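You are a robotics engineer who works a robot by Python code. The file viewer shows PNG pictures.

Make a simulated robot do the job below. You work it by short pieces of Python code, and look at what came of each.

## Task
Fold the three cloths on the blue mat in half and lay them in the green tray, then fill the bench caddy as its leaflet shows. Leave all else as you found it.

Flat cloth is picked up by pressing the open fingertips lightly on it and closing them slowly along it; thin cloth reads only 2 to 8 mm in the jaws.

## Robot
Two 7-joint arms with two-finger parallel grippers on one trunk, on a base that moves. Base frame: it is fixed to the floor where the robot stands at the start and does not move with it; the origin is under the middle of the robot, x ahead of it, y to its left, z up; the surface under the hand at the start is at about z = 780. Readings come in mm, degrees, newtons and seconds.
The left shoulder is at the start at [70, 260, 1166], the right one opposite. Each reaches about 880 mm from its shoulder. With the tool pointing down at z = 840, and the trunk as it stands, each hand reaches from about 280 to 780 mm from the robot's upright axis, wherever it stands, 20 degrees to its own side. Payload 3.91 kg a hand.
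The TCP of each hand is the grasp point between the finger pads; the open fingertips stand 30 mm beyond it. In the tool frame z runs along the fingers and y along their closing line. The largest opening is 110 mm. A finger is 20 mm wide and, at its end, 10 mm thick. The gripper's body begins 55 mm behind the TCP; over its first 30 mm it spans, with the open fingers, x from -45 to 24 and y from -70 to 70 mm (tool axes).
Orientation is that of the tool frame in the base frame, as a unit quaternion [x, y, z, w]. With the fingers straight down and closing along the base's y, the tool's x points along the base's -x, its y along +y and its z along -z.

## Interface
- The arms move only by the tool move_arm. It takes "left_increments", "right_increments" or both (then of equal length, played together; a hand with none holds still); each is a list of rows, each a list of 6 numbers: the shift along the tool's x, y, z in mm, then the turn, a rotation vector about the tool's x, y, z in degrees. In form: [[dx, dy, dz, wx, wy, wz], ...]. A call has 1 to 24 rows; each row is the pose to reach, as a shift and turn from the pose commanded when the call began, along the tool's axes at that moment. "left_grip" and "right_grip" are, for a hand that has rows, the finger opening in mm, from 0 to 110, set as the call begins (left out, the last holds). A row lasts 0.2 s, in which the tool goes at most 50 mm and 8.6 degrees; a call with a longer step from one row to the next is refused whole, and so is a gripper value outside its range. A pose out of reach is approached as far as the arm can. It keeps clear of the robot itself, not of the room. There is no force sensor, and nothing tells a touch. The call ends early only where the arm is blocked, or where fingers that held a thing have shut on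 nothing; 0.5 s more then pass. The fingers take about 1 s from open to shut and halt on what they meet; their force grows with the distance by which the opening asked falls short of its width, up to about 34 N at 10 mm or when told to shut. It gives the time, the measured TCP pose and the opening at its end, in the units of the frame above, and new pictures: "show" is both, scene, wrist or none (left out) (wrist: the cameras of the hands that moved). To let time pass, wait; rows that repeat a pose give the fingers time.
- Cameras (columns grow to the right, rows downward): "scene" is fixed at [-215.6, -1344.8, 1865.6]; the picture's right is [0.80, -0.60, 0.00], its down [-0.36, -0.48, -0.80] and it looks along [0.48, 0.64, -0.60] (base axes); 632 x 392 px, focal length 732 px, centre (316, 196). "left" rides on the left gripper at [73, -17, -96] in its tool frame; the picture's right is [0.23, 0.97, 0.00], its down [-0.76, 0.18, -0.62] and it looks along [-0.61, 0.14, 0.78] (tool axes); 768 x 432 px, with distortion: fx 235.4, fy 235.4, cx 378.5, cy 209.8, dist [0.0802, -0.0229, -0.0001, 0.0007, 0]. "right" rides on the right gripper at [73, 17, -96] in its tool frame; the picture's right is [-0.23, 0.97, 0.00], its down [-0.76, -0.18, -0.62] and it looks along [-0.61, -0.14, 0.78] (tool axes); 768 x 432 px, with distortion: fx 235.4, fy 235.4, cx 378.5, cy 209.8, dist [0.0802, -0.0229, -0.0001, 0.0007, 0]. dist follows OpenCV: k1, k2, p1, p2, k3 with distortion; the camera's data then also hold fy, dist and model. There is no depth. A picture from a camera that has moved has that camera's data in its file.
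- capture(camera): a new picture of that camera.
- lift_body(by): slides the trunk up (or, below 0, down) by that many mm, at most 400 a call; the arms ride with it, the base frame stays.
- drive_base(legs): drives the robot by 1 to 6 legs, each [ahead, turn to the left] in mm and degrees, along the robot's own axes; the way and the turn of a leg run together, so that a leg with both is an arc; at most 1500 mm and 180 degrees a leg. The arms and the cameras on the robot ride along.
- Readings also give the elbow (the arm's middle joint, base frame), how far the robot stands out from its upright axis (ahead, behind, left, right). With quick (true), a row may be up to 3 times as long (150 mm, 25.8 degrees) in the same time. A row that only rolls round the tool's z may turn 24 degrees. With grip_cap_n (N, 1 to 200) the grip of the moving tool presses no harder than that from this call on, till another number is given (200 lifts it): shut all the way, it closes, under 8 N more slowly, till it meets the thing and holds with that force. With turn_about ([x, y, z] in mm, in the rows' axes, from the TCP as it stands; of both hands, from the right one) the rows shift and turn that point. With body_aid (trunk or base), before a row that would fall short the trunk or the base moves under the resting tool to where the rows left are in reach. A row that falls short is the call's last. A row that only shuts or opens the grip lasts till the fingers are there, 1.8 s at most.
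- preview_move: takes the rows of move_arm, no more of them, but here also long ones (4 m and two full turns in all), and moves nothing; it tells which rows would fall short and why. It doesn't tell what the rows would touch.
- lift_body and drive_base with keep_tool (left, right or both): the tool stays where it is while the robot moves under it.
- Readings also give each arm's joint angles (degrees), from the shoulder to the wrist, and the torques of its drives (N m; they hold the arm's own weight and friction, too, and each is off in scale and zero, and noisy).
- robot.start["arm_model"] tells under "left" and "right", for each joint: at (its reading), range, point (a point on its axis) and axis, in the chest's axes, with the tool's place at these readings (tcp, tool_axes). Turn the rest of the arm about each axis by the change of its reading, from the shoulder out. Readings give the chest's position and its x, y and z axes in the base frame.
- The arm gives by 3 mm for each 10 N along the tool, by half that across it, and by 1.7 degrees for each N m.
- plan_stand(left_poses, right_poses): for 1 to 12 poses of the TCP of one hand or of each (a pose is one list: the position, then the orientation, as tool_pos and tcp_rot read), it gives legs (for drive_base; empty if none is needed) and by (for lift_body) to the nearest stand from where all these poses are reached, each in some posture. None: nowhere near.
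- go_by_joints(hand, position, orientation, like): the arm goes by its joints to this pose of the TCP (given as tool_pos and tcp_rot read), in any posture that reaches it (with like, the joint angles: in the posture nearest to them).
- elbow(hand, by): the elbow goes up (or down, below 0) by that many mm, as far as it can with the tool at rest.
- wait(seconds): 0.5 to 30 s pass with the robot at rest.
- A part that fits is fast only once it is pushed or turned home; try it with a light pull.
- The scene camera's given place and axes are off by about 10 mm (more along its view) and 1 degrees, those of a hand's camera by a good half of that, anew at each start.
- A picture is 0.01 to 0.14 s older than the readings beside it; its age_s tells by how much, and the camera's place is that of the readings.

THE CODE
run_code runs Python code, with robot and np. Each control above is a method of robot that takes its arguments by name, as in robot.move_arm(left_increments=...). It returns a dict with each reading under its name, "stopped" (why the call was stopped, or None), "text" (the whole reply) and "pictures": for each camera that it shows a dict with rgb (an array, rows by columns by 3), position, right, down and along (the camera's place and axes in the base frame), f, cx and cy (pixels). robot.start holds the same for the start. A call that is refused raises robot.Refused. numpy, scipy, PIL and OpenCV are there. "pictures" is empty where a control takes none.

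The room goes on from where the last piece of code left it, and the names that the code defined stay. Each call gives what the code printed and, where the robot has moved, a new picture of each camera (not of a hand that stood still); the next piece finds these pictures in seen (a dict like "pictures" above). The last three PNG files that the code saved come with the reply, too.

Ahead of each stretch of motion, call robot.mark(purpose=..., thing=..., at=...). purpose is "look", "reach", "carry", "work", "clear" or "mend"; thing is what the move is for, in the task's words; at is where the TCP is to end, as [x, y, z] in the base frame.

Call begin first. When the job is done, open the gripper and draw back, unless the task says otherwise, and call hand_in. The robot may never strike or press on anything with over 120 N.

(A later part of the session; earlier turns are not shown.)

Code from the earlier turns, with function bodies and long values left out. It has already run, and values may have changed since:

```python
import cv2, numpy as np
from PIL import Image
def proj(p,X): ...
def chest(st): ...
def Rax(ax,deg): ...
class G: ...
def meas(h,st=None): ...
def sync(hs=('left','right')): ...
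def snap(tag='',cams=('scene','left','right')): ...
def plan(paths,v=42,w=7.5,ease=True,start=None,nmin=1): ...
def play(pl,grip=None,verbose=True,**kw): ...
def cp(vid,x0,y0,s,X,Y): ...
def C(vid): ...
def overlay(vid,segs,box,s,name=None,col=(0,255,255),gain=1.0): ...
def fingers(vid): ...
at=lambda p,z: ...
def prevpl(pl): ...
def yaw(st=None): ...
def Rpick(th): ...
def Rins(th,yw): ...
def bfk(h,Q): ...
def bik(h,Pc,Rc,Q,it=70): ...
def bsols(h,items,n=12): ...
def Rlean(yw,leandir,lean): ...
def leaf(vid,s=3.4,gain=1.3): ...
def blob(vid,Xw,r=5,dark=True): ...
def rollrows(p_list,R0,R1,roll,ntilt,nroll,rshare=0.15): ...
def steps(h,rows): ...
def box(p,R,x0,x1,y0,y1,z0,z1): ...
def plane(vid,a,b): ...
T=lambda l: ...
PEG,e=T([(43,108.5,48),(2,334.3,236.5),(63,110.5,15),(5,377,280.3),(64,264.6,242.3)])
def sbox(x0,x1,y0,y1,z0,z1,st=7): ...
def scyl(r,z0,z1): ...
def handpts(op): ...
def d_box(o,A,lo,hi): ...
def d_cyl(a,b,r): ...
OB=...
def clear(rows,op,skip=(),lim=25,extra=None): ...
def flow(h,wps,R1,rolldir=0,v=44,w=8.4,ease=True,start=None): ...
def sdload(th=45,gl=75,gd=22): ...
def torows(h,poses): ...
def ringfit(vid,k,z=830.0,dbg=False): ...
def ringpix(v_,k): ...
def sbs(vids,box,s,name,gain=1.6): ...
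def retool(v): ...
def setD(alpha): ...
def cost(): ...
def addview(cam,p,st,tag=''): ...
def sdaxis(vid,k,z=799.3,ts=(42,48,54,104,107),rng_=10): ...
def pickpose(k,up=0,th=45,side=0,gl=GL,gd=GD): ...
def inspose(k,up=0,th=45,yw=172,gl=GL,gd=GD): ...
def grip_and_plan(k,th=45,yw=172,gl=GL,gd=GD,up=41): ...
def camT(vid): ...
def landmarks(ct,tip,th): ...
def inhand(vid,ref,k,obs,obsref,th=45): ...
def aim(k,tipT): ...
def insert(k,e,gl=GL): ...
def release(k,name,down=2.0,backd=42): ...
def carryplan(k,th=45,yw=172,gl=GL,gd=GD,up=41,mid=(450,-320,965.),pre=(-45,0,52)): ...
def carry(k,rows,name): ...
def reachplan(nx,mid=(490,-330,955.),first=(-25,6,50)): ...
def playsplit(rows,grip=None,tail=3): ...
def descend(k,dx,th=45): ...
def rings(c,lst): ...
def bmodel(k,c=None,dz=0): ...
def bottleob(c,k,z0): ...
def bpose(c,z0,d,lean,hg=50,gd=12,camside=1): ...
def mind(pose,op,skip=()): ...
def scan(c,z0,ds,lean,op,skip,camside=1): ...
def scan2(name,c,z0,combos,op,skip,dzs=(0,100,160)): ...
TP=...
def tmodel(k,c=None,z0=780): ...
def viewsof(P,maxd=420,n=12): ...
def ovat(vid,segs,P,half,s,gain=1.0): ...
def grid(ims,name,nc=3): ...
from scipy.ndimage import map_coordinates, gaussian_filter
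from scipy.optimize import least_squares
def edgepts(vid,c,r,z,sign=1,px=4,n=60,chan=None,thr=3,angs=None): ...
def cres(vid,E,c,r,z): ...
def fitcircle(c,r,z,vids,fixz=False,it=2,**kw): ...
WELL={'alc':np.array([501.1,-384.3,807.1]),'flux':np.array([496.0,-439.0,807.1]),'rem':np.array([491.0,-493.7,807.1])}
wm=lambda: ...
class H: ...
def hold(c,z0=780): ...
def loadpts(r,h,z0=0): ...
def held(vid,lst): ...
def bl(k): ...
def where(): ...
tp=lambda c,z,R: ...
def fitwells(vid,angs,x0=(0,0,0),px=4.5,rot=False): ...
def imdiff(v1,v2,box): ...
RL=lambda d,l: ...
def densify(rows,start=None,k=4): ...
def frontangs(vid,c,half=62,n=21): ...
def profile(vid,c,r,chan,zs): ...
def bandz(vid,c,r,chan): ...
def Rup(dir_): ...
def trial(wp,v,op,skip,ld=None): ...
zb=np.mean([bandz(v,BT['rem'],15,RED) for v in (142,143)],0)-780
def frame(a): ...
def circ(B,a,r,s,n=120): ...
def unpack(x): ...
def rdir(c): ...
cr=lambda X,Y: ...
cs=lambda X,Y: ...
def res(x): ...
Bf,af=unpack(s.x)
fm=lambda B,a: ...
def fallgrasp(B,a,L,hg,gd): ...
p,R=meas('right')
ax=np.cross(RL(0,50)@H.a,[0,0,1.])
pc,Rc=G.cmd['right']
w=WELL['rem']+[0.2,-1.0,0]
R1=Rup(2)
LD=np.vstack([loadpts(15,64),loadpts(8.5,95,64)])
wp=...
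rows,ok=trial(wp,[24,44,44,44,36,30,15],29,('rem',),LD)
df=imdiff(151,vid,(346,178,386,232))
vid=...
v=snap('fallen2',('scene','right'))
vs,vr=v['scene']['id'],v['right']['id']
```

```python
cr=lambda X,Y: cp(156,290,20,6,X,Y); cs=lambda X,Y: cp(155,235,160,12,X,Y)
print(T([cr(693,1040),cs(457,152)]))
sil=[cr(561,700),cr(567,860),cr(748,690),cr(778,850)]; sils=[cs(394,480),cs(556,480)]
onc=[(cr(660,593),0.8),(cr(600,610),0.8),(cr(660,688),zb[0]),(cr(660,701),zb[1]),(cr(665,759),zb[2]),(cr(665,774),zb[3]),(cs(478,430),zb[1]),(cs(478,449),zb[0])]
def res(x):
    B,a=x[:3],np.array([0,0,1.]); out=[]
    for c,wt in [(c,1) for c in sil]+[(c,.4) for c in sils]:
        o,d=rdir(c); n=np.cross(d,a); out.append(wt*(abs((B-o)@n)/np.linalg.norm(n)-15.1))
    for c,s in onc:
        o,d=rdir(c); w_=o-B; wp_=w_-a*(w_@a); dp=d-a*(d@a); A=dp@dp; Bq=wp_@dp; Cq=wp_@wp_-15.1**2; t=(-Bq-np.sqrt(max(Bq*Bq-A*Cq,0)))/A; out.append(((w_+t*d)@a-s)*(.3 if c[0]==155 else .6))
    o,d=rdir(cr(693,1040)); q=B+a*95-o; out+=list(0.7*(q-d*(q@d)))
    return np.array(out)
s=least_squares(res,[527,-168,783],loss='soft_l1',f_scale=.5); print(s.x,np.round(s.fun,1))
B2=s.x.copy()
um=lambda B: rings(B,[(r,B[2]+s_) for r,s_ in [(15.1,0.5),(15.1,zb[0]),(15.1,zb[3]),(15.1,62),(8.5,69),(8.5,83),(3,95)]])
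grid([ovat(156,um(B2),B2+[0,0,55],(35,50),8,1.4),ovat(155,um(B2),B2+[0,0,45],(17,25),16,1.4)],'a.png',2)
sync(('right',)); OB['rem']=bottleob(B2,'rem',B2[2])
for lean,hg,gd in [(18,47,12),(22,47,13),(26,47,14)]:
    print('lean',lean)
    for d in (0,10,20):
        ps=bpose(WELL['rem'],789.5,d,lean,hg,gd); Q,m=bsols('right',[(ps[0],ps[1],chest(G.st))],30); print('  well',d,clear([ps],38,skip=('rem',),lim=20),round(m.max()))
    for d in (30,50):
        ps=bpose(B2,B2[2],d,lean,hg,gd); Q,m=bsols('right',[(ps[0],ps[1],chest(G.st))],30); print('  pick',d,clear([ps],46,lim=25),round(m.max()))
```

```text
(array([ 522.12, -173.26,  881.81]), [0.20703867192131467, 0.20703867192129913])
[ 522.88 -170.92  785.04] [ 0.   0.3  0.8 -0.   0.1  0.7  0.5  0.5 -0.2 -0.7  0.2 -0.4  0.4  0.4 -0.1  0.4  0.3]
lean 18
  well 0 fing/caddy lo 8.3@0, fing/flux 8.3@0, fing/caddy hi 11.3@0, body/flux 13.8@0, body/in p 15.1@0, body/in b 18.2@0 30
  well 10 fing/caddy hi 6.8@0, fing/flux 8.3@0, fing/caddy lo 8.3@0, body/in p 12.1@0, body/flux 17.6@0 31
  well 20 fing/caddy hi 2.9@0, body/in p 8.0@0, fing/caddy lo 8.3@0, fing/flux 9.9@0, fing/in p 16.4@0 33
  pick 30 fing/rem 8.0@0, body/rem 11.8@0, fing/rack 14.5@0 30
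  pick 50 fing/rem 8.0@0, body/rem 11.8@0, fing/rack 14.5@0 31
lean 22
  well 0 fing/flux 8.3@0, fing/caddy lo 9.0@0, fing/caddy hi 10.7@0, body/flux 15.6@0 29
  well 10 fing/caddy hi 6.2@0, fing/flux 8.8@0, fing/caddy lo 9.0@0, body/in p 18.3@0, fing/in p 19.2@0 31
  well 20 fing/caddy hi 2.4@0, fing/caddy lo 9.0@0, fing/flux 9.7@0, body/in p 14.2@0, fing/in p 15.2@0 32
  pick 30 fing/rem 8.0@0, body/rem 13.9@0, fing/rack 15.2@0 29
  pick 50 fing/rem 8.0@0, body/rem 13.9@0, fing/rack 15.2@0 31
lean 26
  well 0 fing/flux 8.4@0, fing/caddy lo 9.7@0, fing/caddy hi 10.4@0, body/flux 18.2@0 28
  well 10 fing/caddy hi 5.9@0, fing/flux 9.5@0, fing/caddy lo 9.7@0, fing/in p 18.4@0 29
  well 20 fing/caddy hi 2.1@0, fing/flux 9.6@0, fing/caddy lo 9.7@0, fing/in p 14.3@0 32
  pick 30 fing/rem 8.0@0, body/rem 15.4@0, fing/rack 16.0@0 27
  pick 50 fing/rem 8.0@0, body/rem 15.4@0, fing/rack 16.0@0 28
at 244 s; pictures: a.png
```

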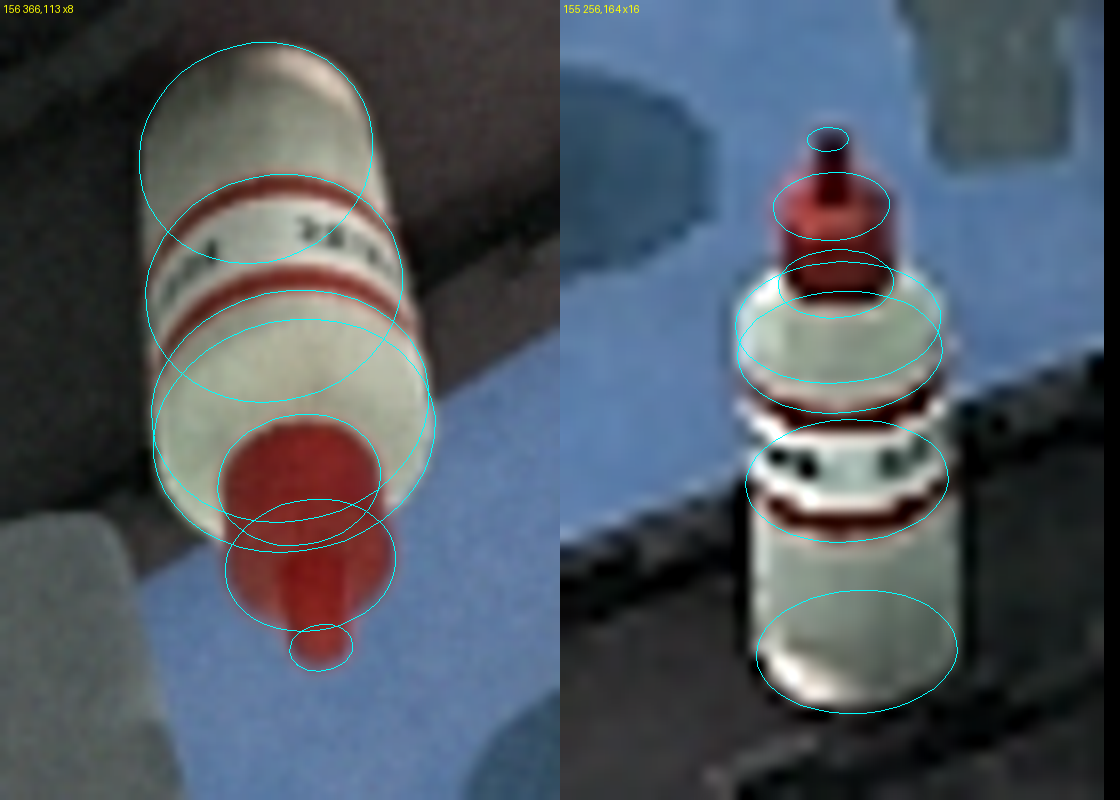

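```python
pgR,RgR=bpose(B2,B2[2],30,24,47,13); preR=pgR-48*RgR[:,2]
rows=flow('right',[(preR-32*RgR[:,2]+[2,-2,0],0.9),(preR,1,18)],RgR,w=7); print(steps('right',rows),clear(densify(rows),46,lim=25)); print(clear(densify(rows)[:16],0,lim=25))
if prevpl({'right':rows}):
    robot.mark(purpose='mend',thing='remover bottle',at=[float(x) for x in pgR])
    play({'right':rows},grip={'right':46})
    v=snap('pre rem3',('right',)); vid=v['right']['id']
    ovat(vid,um(B2)+fingers(vid),B2+[0,0,48],(80,90),5.5,1.3).save('o.png')
```

```text
[(11, 4.5), (13, 6.9), (9, 6.9), (6, 6.9), (8, 5.9), (18, 1.7), (10, 0.8)] fing/rem 13.2@27
fing/rem 16.4@15
7 rows: every row is in reach
right pos [ 501.  -184.2  887.5] err [-0.39 -0.87 -0.27] rerr 0.2 open 46.1 q [81.7, 37.4, -118.3, 125.9, -51.7, -45.8, 147.8] tq [17.47, 0.11, 5.63, 2.77, 0.37, -0.06, -0.02]
t 246.3 chest [34.9, -61.4, 1289.6] base [37.1, -64.5, 11.1] stopped None
views {'right': 157}
at 246 s; pictures: scene, right, o.png
```

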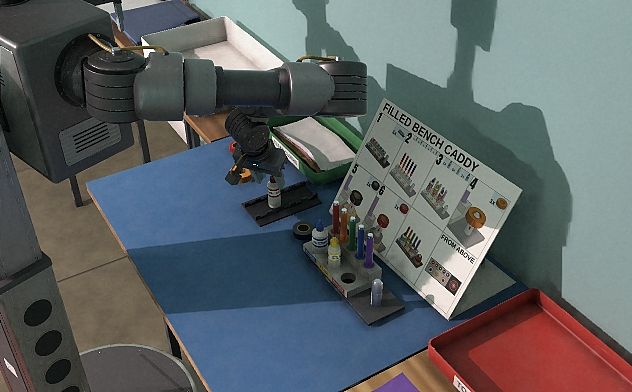

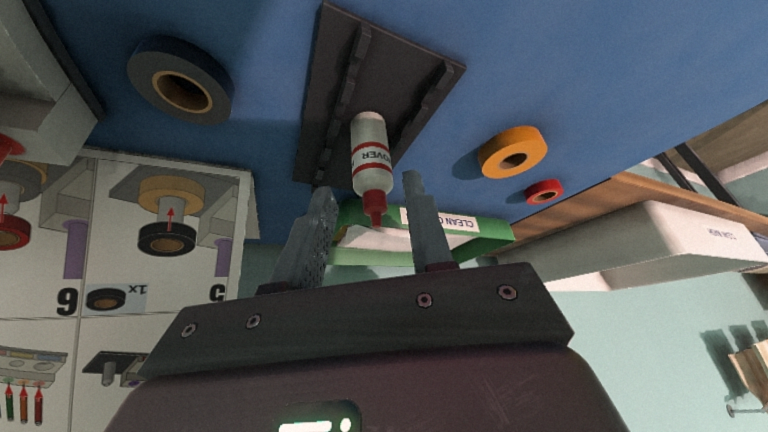

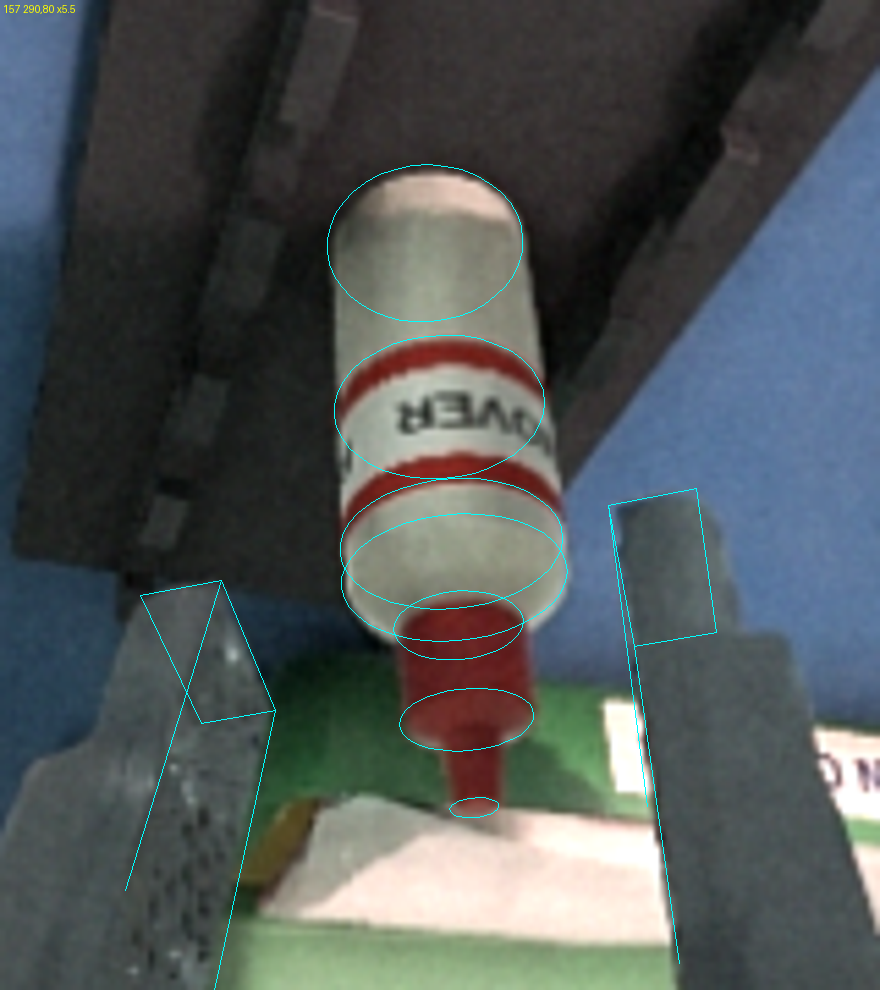

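```python
B2=B2+0.35*RgR[:,1]+[0,0,0.3]
pgR,RgR=bpose(B2,B2[2],30,24,47,13); pg=pgR+[0.2,0.6,0]
rows=[(pg-t*RgR[:,2],RgR) for t in (38,22,8,0)]
play({'right':rows})
p,R=meas('right'); lat=(B2+[0,0,47]-p)@R[:,1]; print('lateral offset',lat)
if abs(lat)<1.5 and not G.st['stopped']:
    play({'right':[G.cmd['right']]},grip={'right':0},grip_cap_n=24)
    v=snap('grip rem3',('right',)); vid=v['right']['id']
    ovat(vid,um(B2),B2+[0,0,48],(70,95),5.5,1.2).save('o.png')
    hold(B2,B2[2]); print(H.b,H.a)
    pc,Rc=G.cmd['right']; w=WELL['rem']+[0.2,-1.0,0]; R1=Rup(3); LD=np.vstack([loadpts(15,64),loadpts(8.5,95,64)])
    bp=lambda x,y,z,d:(np.array([x,y,z])-Rup(d)@H.b,Rup(d))
    wp=[(pc+[0,0,22],Rc),bp(470,-260,812,28),bp(447,-380,815,18),bp(450,-470,818,7),bp(472,-493,819,3),(tp(w,813,R1),R1)]
    rows,ok=trial(wp,[16,32,32,32,22,14],29,('rem',),LD)
```

```text
right pos [ 518.  -173.   844.5] err [-0.32 -0.34  0.28] rerr 0.2 open 46.1 q [75.5, 36.5, -117.1, 116.8, -43.9, -45.3, 136.9] tq [16.89, 0.67, 5.87, 2.1, 0.61, -0.1, 0.06]
t 247.5 chest [35.1, -61.3, 1289.6] base [37.1, -64.5, 11.1] stopped None
lateral offset -0.3121690900455672
right pos [ 518.3 -172.9  844. ] err [-0.02 -0.24 -0.22] rerr 0.1 open 28.6 q [75.4, 36.5, -117.1, 116.7, -43.8, -45.2, 136.8] tq [17.53, 0.21, 6.04, 2.35, 0.57, -0.1, 0.02]
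t 248.9 chest [35.0, -61.3, 1289.6] base [37.1, -64.5, 11.1] stopped None
views {'right': 158}
[19.38 -0.36 55.58] [-0.41  0.   -0.91]
[(8, 0.0), (15, 0.3), (30, 0.8), (30, 0.5), (30, 0.5), (30, 1.9), (30, 2.4), (30, 2.3), (30, 2.5), (30, 3.0), (30, 3.1), (30, 3.9), (23, 3.6), (20, 2.4), (13, 0.0), (6, 0.0)]
load/rack -8.4@0, load/caddy lo 5.0@63, load/mat 7.6@0, fing/alc 12.2@34, load/caddy hi 13.7@63, fing/flux 14.7@42, fing/rack 17.5@0, fing/in p 19.8@63, load/flux 20.6@44, fing/caddy hi 20.8@63, load/alc 21.3@37, load/in p 23.7@63, load/blk 23.8@23, fing/in b 24.3@63
16 rows: every row is in reach
at 249 s; pictures: scene, right, o.png
```

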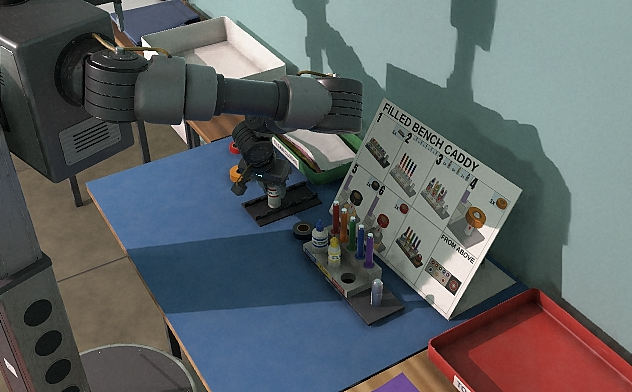

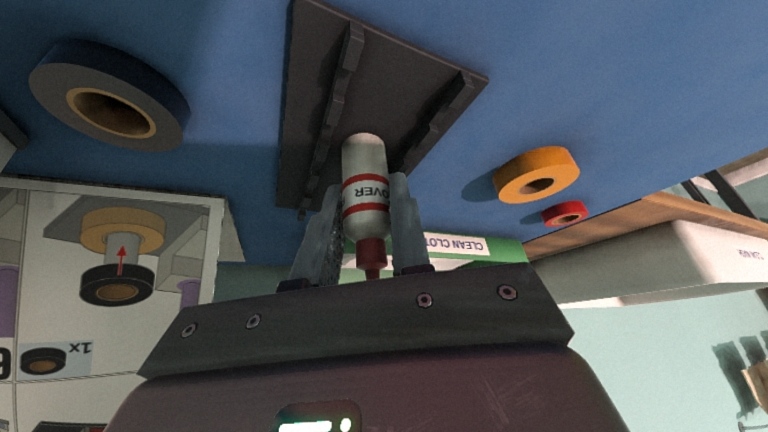

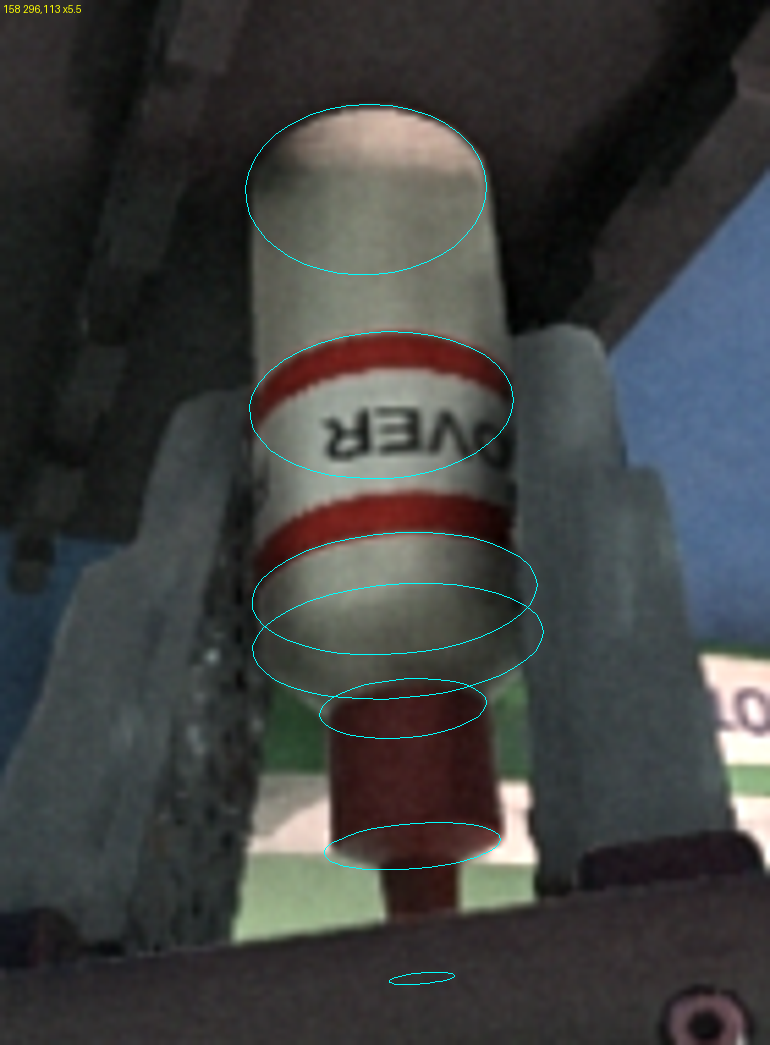

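```python
H.b[1]+=0.3
wp=[(pc+[-1,0,26],Rc),bp(468,-260,814,28),bp(442,-380,815,18),bp(446,-470,818,7),bp(472,-493,819,3),(tp(w,813,R1),R1)]
rows,ok=trial(wp,[13,32,32,32,22,14],29,('rem',),LD)
if ok:
    robot.mark(purpose='carry',thing='remover bottle',at=[float(x) for x in tp(w,789.5,R1)])
    play({'right':rows})
    v=snap('hover rem',('scene','right')); vid=v['right']['id']
    print(where(),WELL['rem'],imdiff(158,vid,(346,168,386,220)))
    if not G.st['stopped']:
        x,info=fitwells(vid,{'rem':np.arange(115,250,4)}); print(x,info)
        ovat(vid,held(vid,[(15.1,.5),(15.1,zb[0]),(15.1,zb[3]),(8.5,83)])+wm()+rings(PEG,[(5,852.8),(10,843),(10,789)]),where()[0]+[0,0,35],(220,105),3.5,1.2).save('o.png')
        ovat(vid,held(vid,[(15.1,0.5)])+wm(),where()[0],(40,30),15,1.3).save('o2.png')
```

```text
[(7, 0.0), (12, 0.0), (15, 0.6), (30, 0.6), (30, 0.5), (30, 0.5), (30, 2.4), (30, 2.3), (30, 2.3), (30, 2.6), (30, 3.1), (30, 3.2), (30, 4.2), (21, 2.8), (20, 2.2), (13, 0.0), (6, 0.0)]
load/rack -8.4@1, load/caddy lo 5.0@67, load/mat 7.2@0, load/caddy hi 13.7@67, fing/alc 16.7@37, fing/flux 16.9@58, fing/rack 17.1@0, fing/in p 19.8@67, fing/caddy hi 20.7@67, load/in p 23.6@67, fing/in b 24.3@67
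17 rows: every row is in reach
right pos [ 486.1 -495.2  871.6] err [-0.16 -0.19 -0.06] rerr 0.2 open 28.6 q [67.8, 86.4, -111.9, 119.2, -26.6, -32.7, 113.0] tq [7.56, 5.4, 5.31, 1.99, 0.88, -0.11, 0.02]
t 252.8 chest [35.0, -61.5, 1290.8] base [37.1, -64.5, 11.1] stopped None
views {'scene': 159, 'right': 160}
(array([ 491.12, -495.  ,  812.95]), array([-0.08,  0.09])) [ 491.  -493.7  807.1] (0.92, array([-0.39,  0.11], dtype=float32))
[ 2.1  -0.22 -2.8 ] {'rem': (34, 0.07)}
at 253 s; pictures: scene, right, o.png, o2.png
```

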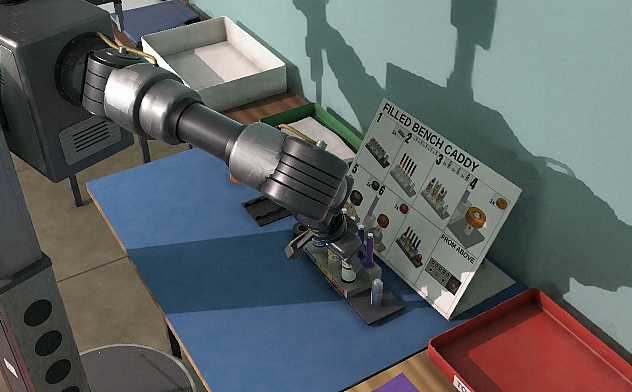

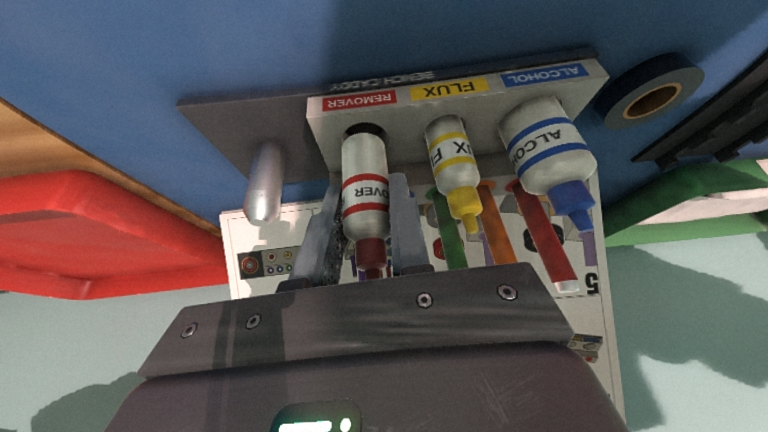

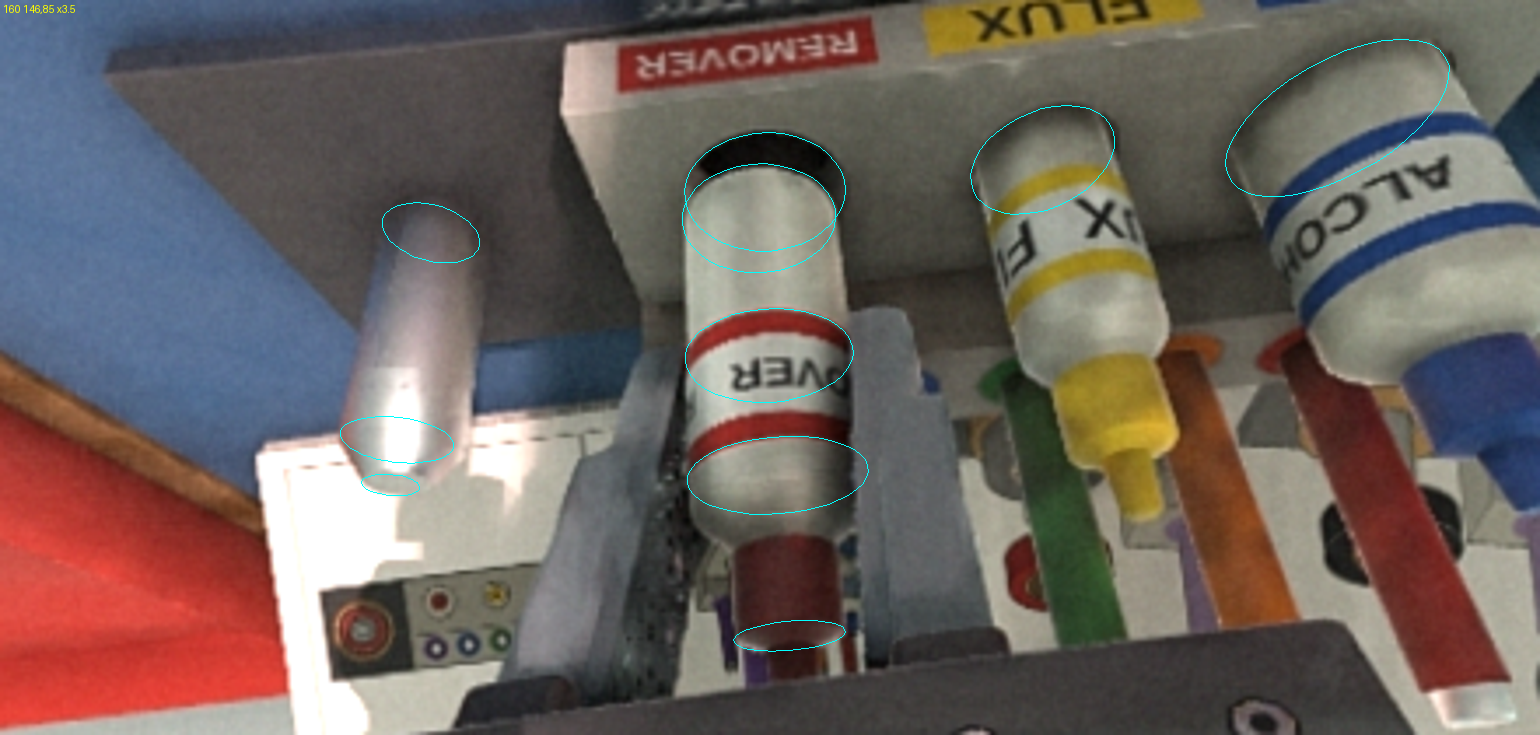

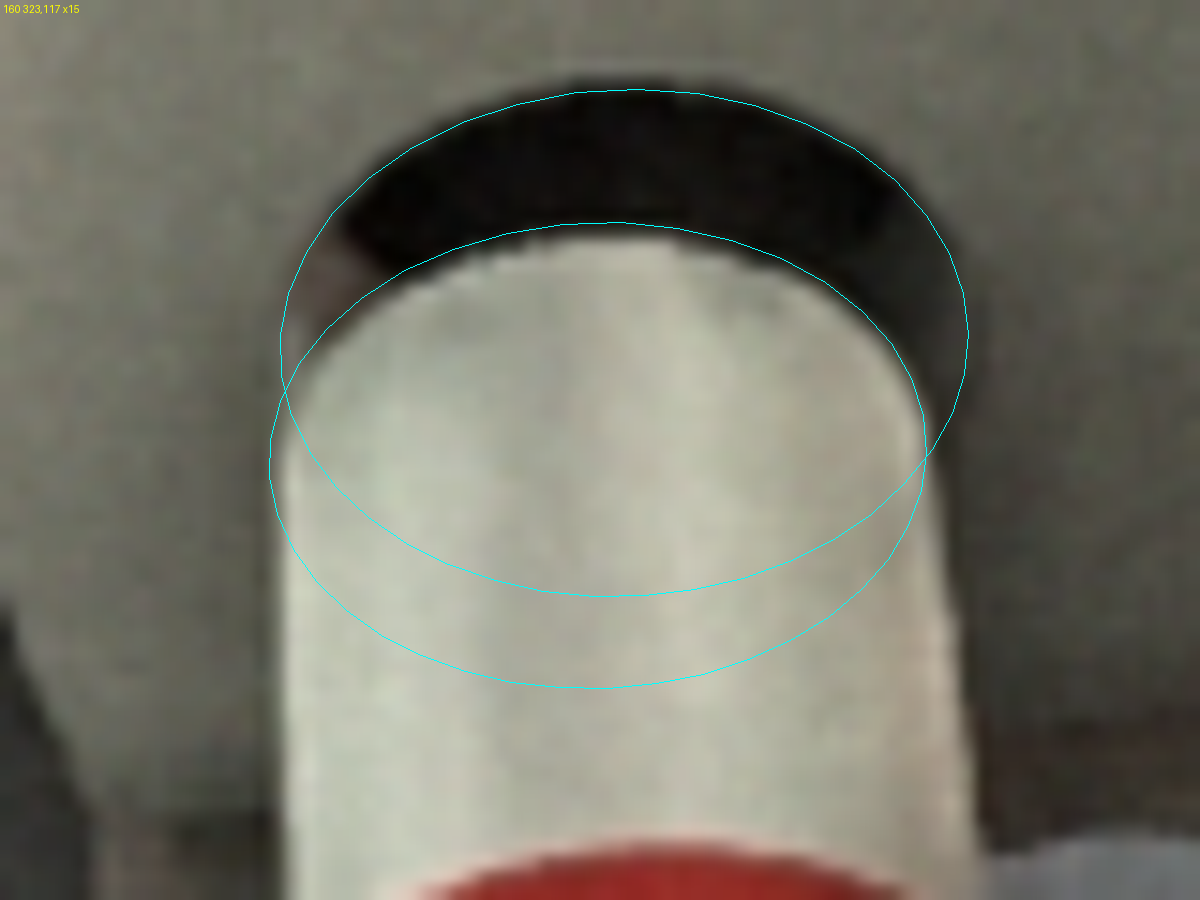

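```python
pc,Rc=G.cmd['right']; d=np.array([-0.6,1.0,0])
play({'right':[(pc+d+[0,0,-1],Rc),(pc+d+[0,0,-5],Rc),(pc+d+[0,0,-9],Rc)]})
v=snap('feel rem',('right',)); vid=v['right']['id']
df=imdiff(160,vid,(346,168,386,220)); print(where(),df)
ez=(meas('right')[0]-G.cmd['right'][0])[2]
if ez<0.9 and np.abs(df[1]).max()<0.5:
    pc,Rc=G.cmd['right']
    play({'right':[(pc+[0,0,-6],Rc),(pc+[0,0,-12],Rc),(pc+[0,0,-15],Rc)]})
    v=snap('down rem',('right',)); vid=v['right']['id']; print(where(),imdiff(160,vid,(346,168,386,220)))
ovat(vid,held(vid,[(15.1,.5),(15.1,zb[0])])+wm(),where()[0]+[0,0,35],(120,105),4,1.2).save('o.png')
```

```text
right pos [ 485.6 -494.2  862.2] err [-0.06 -0.19 -0.46] rerr 0.2 open 28.6 q [66.5, 85.5, -112.6, 118.2, -24.2, -32.9, 112.2] tq [6.46, 5.35, 5.39, 2.29, 0.91, -0.09, 0.02]
t 253.9 chest [35.2, -61.6, 1290.8] base [37.1, -64.5, 11.1] stopped None
views {'right': 161}
(array([ 490.62, -494.  ,  803.55]), array([-0.08,  0.09])) (1.0, array([-0.01, -0.  ], dtype=float32))
right pos [ 485.7 -494.3  848.9] err [ 0.04 -0.29  1.24] rerr 0.3 open 28.6 q [64.5, 84.0, -113.4, 116.3, -20.7, -32.9, 110.9] tq [5.36, 5.44, 4.06, 1.84, 0.5, 0.09, -0.04]
t 254.8 chest [34.5, -61.1, 1290.9] base [37.1, -64.5, 11.1] stopped None
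views {'right': 162}
(array([ 490.86, -494.09,  790.26]), array([-0.22,  0.09])) (1.0, array([0.01, 0.06], dtype=float32))
at 255 s; pictures: scene, right, o.png
```

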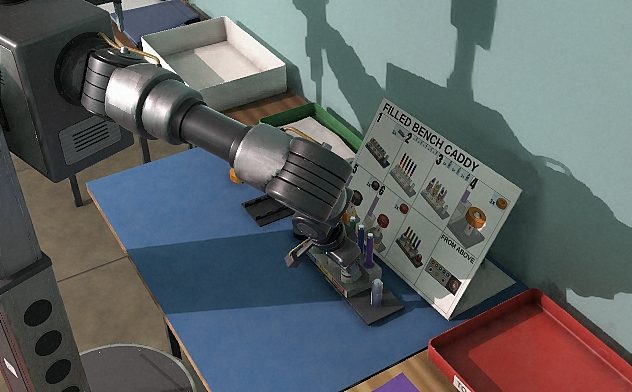

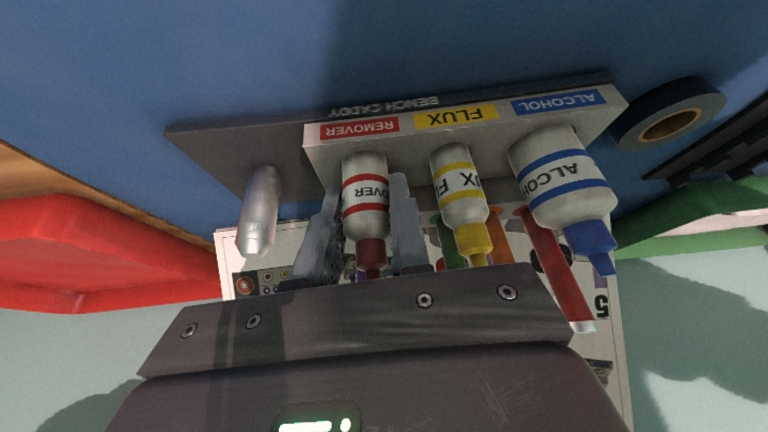

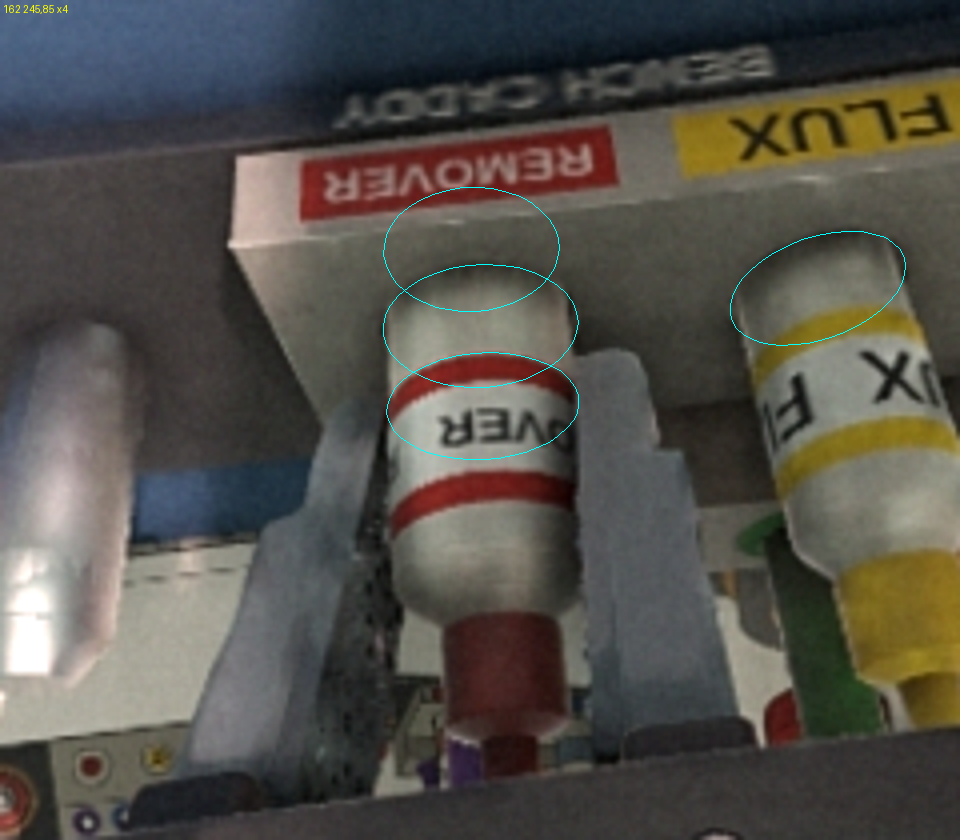

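```python
OB['rem']=bottleob((490.8,-493.9),'rem',789.5)
for k,ch,sg in (('org',(1,0,-1),-1),('red',(1,-.5,-.5),-1),('blk',(0,0,1),1)):
    t=TP[k]; vs=viewsof(at(t['c'],797),maxd=330,n=40); print(k,[(o[1],o[0],o[3]) for o in vs])
    vs=[o[1] for o in vs if o[3]>22 and o[1] not in (145,148,150,151,152)]
    x,info=fitcircle(t['c'],12,780+t['h'],vs,sign=1,px=4,it=3); print('  hole',x,info)
    t['c']=x[:2]; t['d']=2*x[2]; t['h']=x[3]-780
ims=[]
for k,vs in (('org',(128,142,157)),('red',(128,142,157)),('blk',(131,157,156))):
    for v_ in vs:
        d=np.linalg.norm(C(v_)['position']-at(TP[k]['c'],790)); hh=int(235*45/d*1.2)+6
        ims.append(ovat(v_,tmodel(k),at(TP[k]['c'],790),(hh,hh*.8),250/hh,1.4))
grid(ims,'a.png',3)
```

```text
org [(151, 170, 61), (142, 200, 40), (152, 201, 65), (150, 207, 69), (158, 246, 25), (107, 258, 47), (87, 259, 47), (116, 263, 45), (75, 281, 45), (157, 283, 31), (10, 291, 24), (145, 306, 36), (148, 306, 36), (31, 315, 54), (52, 315, 54), (73, 315, 54)]
  hole [524.31 -17.37  12.21 797.37] {142: (59, 0.27), 158: (60, 0.2), 107: (60, 0.5), 87: (60, 0.6), 116: (60, 0.1), 75: (60, 0.8), 157: (60, 0.19), 10: (60, 0.61), 31: (60, 0.1), 52: (60, 0.1), 73: (60, 0.1)}
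red [(27, 170, 43), (48, 172, 44), (69, 174, 45), (129, 204, 24), (143, 213, 23), (128, 250, 31), (142, 255, 30), (51, 277, 69), (30, 278, 69), (72, 278, 70)]
  hole [581.68  95.75  12.36 793.21] {27: (60, 0.21), 48: (60, 0.18), 69: (60, 0.72), 129: (60, 0.43), 143: (60, 0.23), 128: (60, 0.24), 142: (60, 0.31), 51: (60, 0.77), 30: (60, 0.92), 72: (60, 0.49)}
blk [(158, 177, 36), (133, 201, 27), (132, 207, 31), (131, 210, 33), (157, 211, 44), (140, 224, 18), (139, 229, 21), (138, 231, 23), (83, 240, 19), (80, 248, 25), (81, 251, 26), (82, 251, 25), (162, 258, 25), (161, 264, 27), (79, 268, 33), (160, 269, 29), (103, 272, 9), (94, 275, 21), (102, 278, 15), (101, 279, 17), (85, 283, 22), (93, 286, 27), (92, 290, 29), (105, 309, 11), (96, 312, 24), (112, 330, 17)]
  hole [ 519.88 -293.13   12.16  795.05] {158: (60, 0.4), 133: (60, 0.1), 132: (60, 0.5), 131: (60, 1.1), 157: (60, 0.5), 138: (60, 1.45), 80: (60, 0.85), 81: (60, 0.7), 82: (60, 0.4), 162: (60, 0.15), 161: (60, 0.85), 79: (60, 0.65), 160: (60, 0.2), 93: (60, 0.3), 92: (60, 0.3), 96: (60, 0.4)}
at 255 s; pictures: a.png
```

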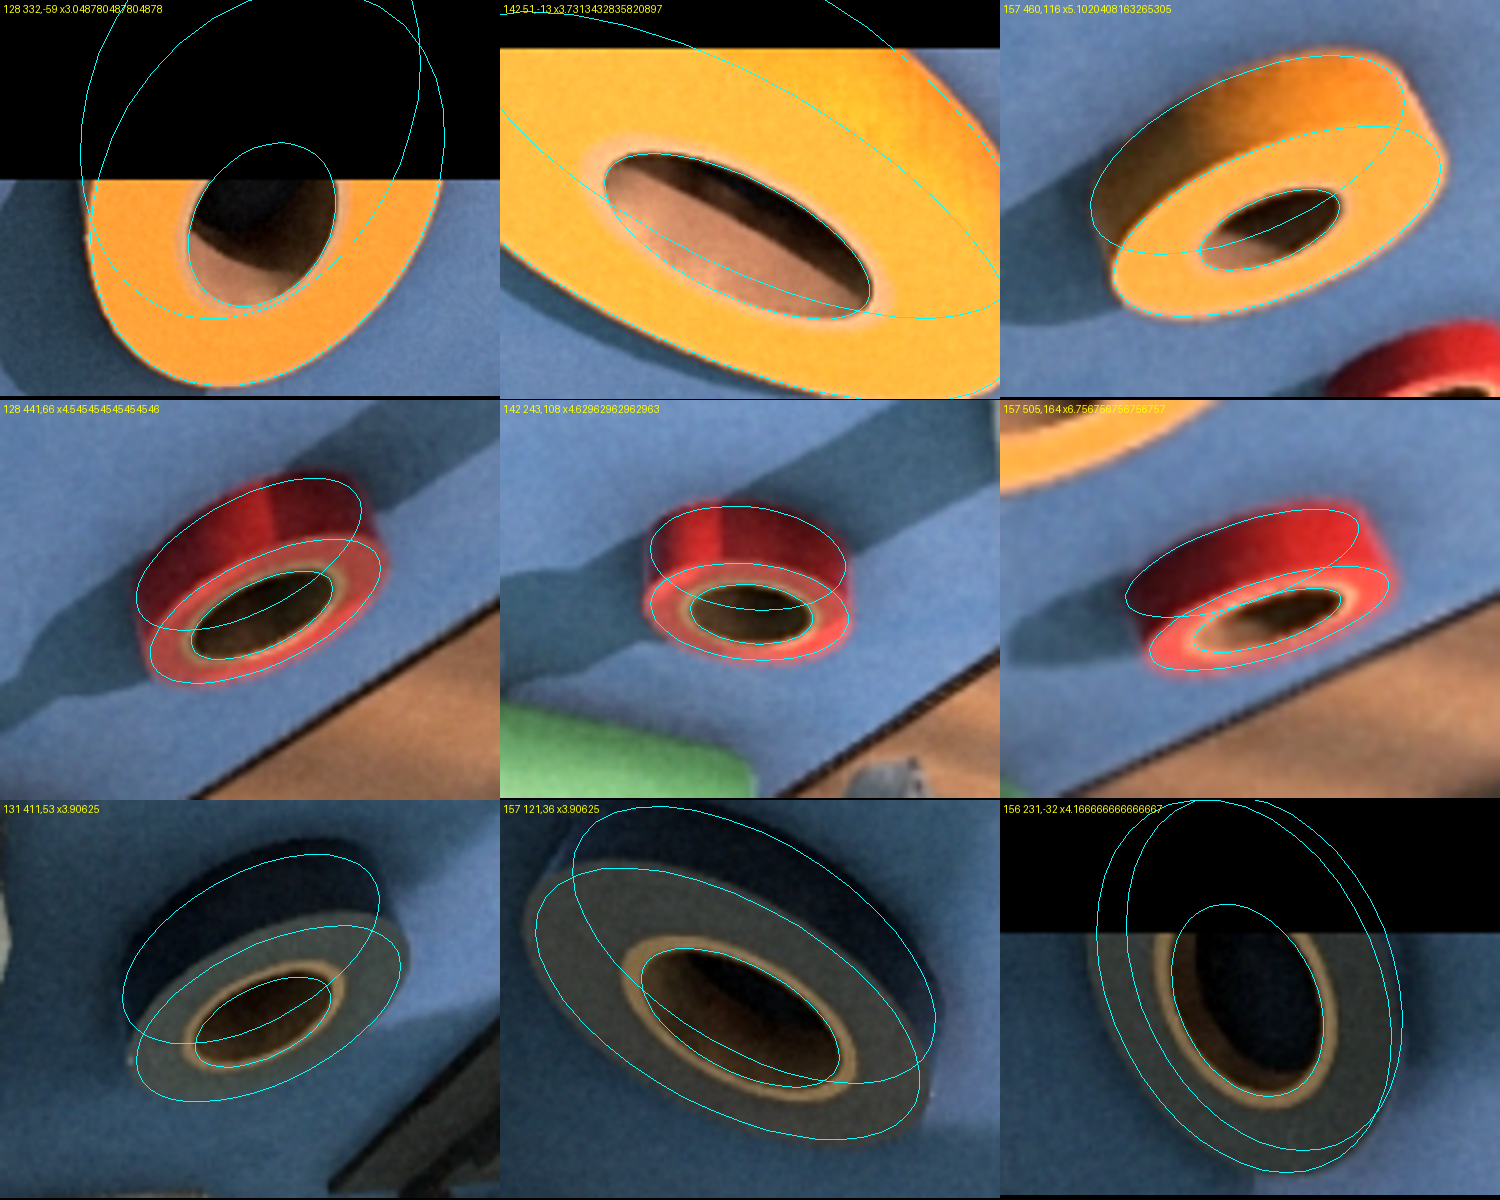

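```python
TP['org']['D']=57.5; TP['red']['D']=42.5; TP['blk']['D']=49.5
def siledges(vid,c,r,zs,px=5):
    p=C(vid); g=gaussian_filter(p['rgb'].astype(float),(0.6,0.6,0)); o=p['position']; d=np.array(c[:2])-o[:2]; L=np.linalg.norm(d); d/=L; n=np.array([-d[1],d[0]]); out=[]
    for sg in (1,-1):
        sa=r/L; t=sg*n*np.sqrt(1-sa*sa)-d*sa
        for z in zs:
            s=np.arange(-2.5,2.5,.05); P_=np.c_[np.array(c[:2])+np.outer(r+s,t),np.full(len(s),z)]; uv=proj(p,P_)
            if not((uv>2).all() and (uv[:,0]<765).all() and (uv[:,1]<330).all()): continue
            I=np.stack([map_coordinates(g[...,k],uv.T[::-1],order=3,prefilter=False) for k in range(3)],1); gr=np.linalg.norm(np.gradient(I,s,axis=0),axis=1); k=gr.argmax()
            if 2<k<len(s)-3 and gr[k]>12: out.append((o,P_[k]))
    return out
c=np.array([502.5,-573.]); r=11
vs=[o[1] for o in viewsof(at(c,825),maxd=260,n=40)]; print([(o[1],o[0],o[2],o[3]) for o in viewsof(at(c,825),maxd=260,n=40)])
for it in range(3):
    E={v:siledges(v,c,r,np.arange(805,841,3.)) for v in vs}
    def rs(x,Es):
        return np.array([abs(np.cross((P-o)[:2]/np.linalg.norm((P-o)[:2]),x[:2]-o[:2]))-x[2] for o,P in Es])
    allE=sum(E.values(),[]); s=least_squares(rs,[c[0],c[1],r],args=(allE,),loss='soft_l1',f_scale=.3); c,r=s.x[:2],s.x[2]
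print(c,r,{v:(len(e),round(float(np.median(np.abs(rs(s.x,e)))),2)) for v,e in E.items() if e})
pm=lambda c=c: rings(c,[(r,789),(r,843),(5.3,852.3)])
grid([ovat(v,pm(),at(c,822),(60,75),4,1.3) for v in (131,138,160,126,121,162)],'a.png',3)
```

```text
[(105, 90, 5, 20), (121, 95, 55, 38), (123, 134, 59, 37), (126, 134, 59, 37), (162, 186, -36, 25), (161, 193, -37, 29), (160, 196, -36, 32), (140, 217, -44, 10), (139, 220, -44, 14), (138, 223, -44, 16), (133, 246, -54, 15), (132, 251, -54, 18), (131, 252, -54, 20)]
[ 502.11 -571.86] 10.95568918551517 {105: (10, 0.11), 121: (17, 0.1), 123: (21, 0.1), 126: (21, 0.1), 162: (24, 0.13), 161: (24, 0.17), 160: (23, 0.19), 140: (19, 0.24), 139: (22, 0.18), 138: (23, 0.94), 133: (23, 0.16), 132: (21, 0.14), 131: (24, 0.51)}
at 255 s; pictures: a.png
```

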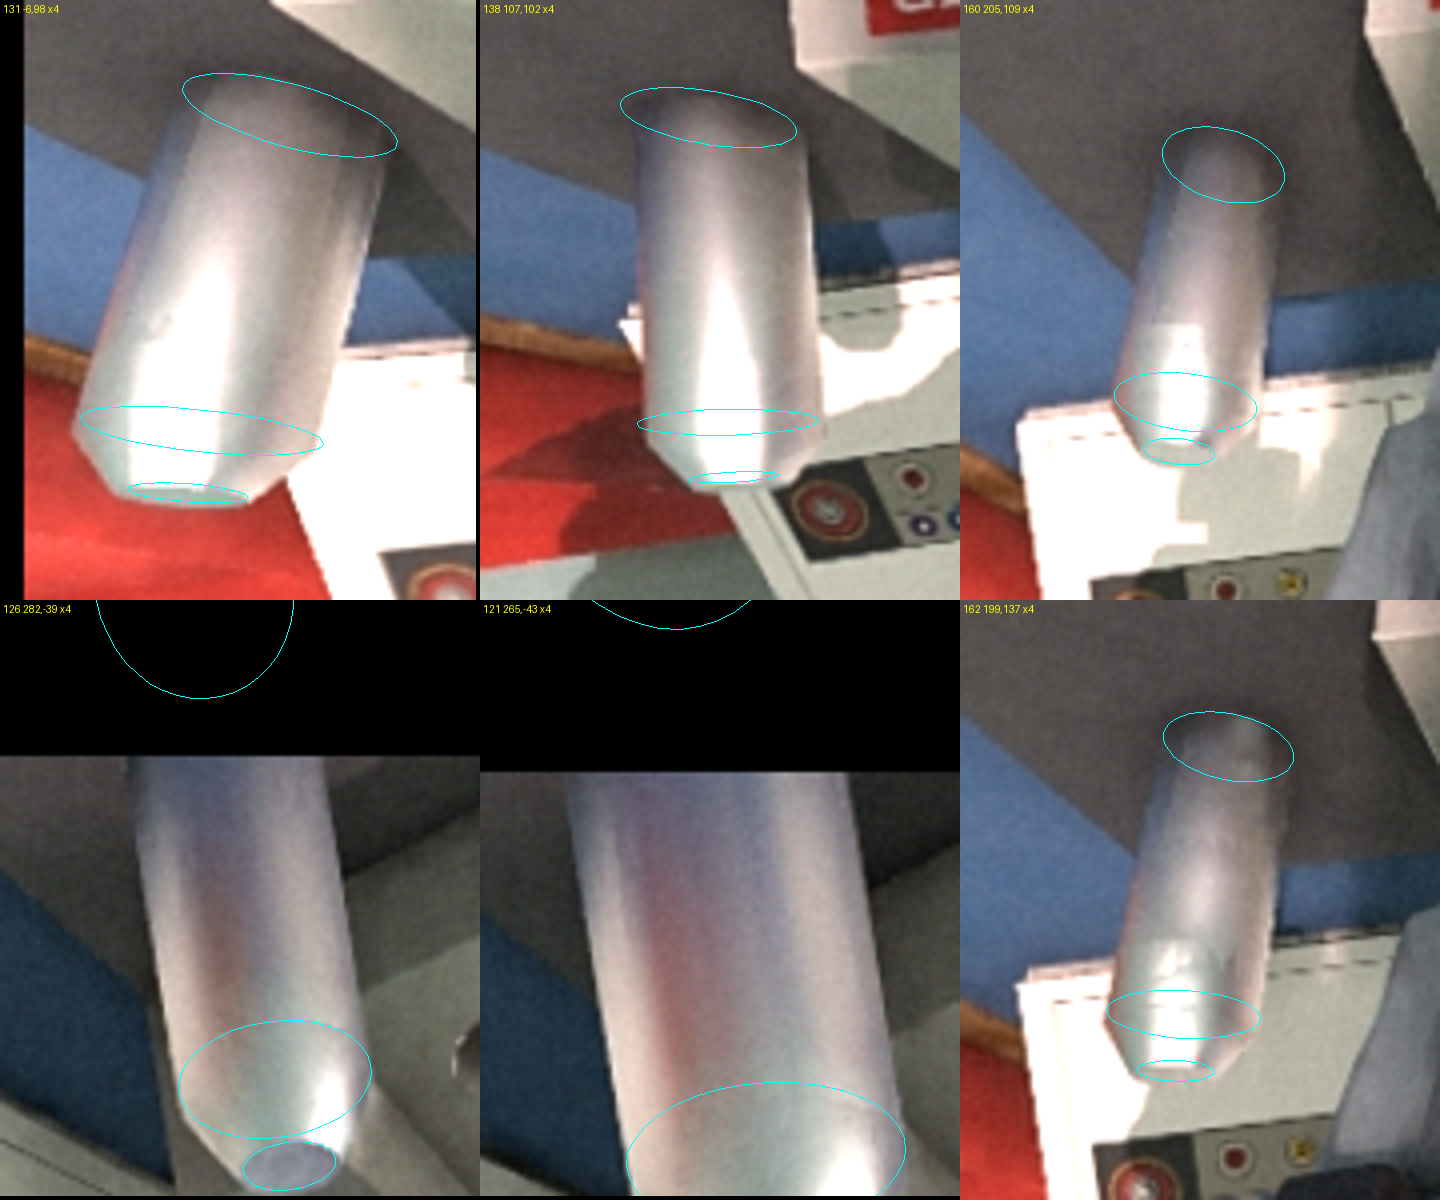

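```python
PEG=np.array([502.1,-571.9,853]); OB['peg']=d_cyl(at(PEG,789),PEG,11)
pm=lambda: rings(PEG,[(11,789.5),(11,844.5),(6,853)])
for k in TP: OB[k]=d_cyl(at(TP[k]['c'],780),at(TP[k]['c'],780+TP[k]['h']),TP[k]['D']/2)
pc,Rc=G.cmd['right']
RgO=RL(50,0); pgO=at(TP['org']['c'],813); preO=pgO+[0,0,40]
r1=plan({'right':[(pc-45*Rc[:,2]+[0,0,3],Rc),(np.array([462,-495,930.]),RL(6,20))]},v=[26,30])['right']
r2=plan({'right':[(np.array([470,-330,940.]),RL(24,12)),(np.array([515,-75,900.]),RL(46,2)),(preO,RgO)]},v=[45,45,32],start={'right':r1[-1]})['right']
print(clear([(pc,Rc)]+densify(r1),40,lim=20)); print(clear(densify(r2,r1[-1]),72,lim=25)); print(steps('right',r1+r2))
if prevpl({'right':r1+r2+[(pgO,RgO)]}):
    robot.mark(purpose='clear',thing='remover bottle',at=[462.,-495.,930.])
    play({'right':[G.cmd['right']]},grip={'right':40},verbose=False)
    play({'right':r1})
    robot.mark(purpose='reach',thing='orange tape',at=[float(x) for x in pgO])
    play({'right':r2},grip={'right':72})
    v=snap('pre org',('scene','right')); vid=v['right']['id']
    t=TP['org']; print(fitcircle(t['c'],t['d']/2,780+t['h'],[vid],fixz=True),t)
    ovat(vid,tmodel('org')+fingers(vid),at(t['c'],795),(90,70),6,1.0).save('o.png')
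    Image.fromarray(v['scene']['rgb']).crop((160,80,440,340)).resize((1120,1040),Image.BICUBIC).save('s.png')
```

```text
fing/rem 4.8@0, fing/flux 7.3@0, fing/caddy lo 8.1@0, fing/caddy hi 8.9@0, body/rem 13.4@0, body/flux 17.5@0
fing/rem 20.8@4, fing/flux 23.0@0, fing/alc 23.4@15
[(11, 0.0), (20, 0.0), (21, 0.6), (23, 3.1), (11, 1.5), (25, 3.7), (45, 5.8), (45, 5.0), (45, 4.6), (45, 4.5), (45, 3.7), (45, 3.4), (45, 3.4), (45, 3.9), (44, 5.8), (32, 1.5), (32, 1.9), (14, 1.2)]
19 rows: every row is in reach
right pos [ 462.1 -496.   929.9] err [ 0.1 -1.  -0.1] rerr 0.3 open 40.5 q [72.4, 93.0, -102.2, 127.3, -46.5, -27.4, 118.7] tq [4.88, 3.8, 6.04, 0.84, 0.79, -0.08, 0.1]
t 256.9 chest [34.9, -61.7, 1290.8] base [37.1, -64.5, 11.1] stopped None
right pos [523.9 -17.8 853.1] err [-0.41 -0.43  0.1 ] rerr 0.3 open 72.4 q [80.2, 4.4, -111.4, 83.9, -66.9, -7.3, 130.9] tq [21.62, -0.99, 5.5, 0.75, 0.13, 0.14, 0.12]
t 259.9 chest [35.0, -61.5, 1289.4] base [37.1, -64.5, 11.1] stopped None
views {'scene': 163, 'right': 164}
(array([524.23, -17.68,  12.34, 797.37]), {164: (57, 0.1)}) {'c': array([524.31, -17.37]), 'D': 57.5, 'h': np.float64(17.369277520131163), 'd': np.float64(24.429581549434182)}
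at 260 s; pictures: scene, right, o.png, s.png
```

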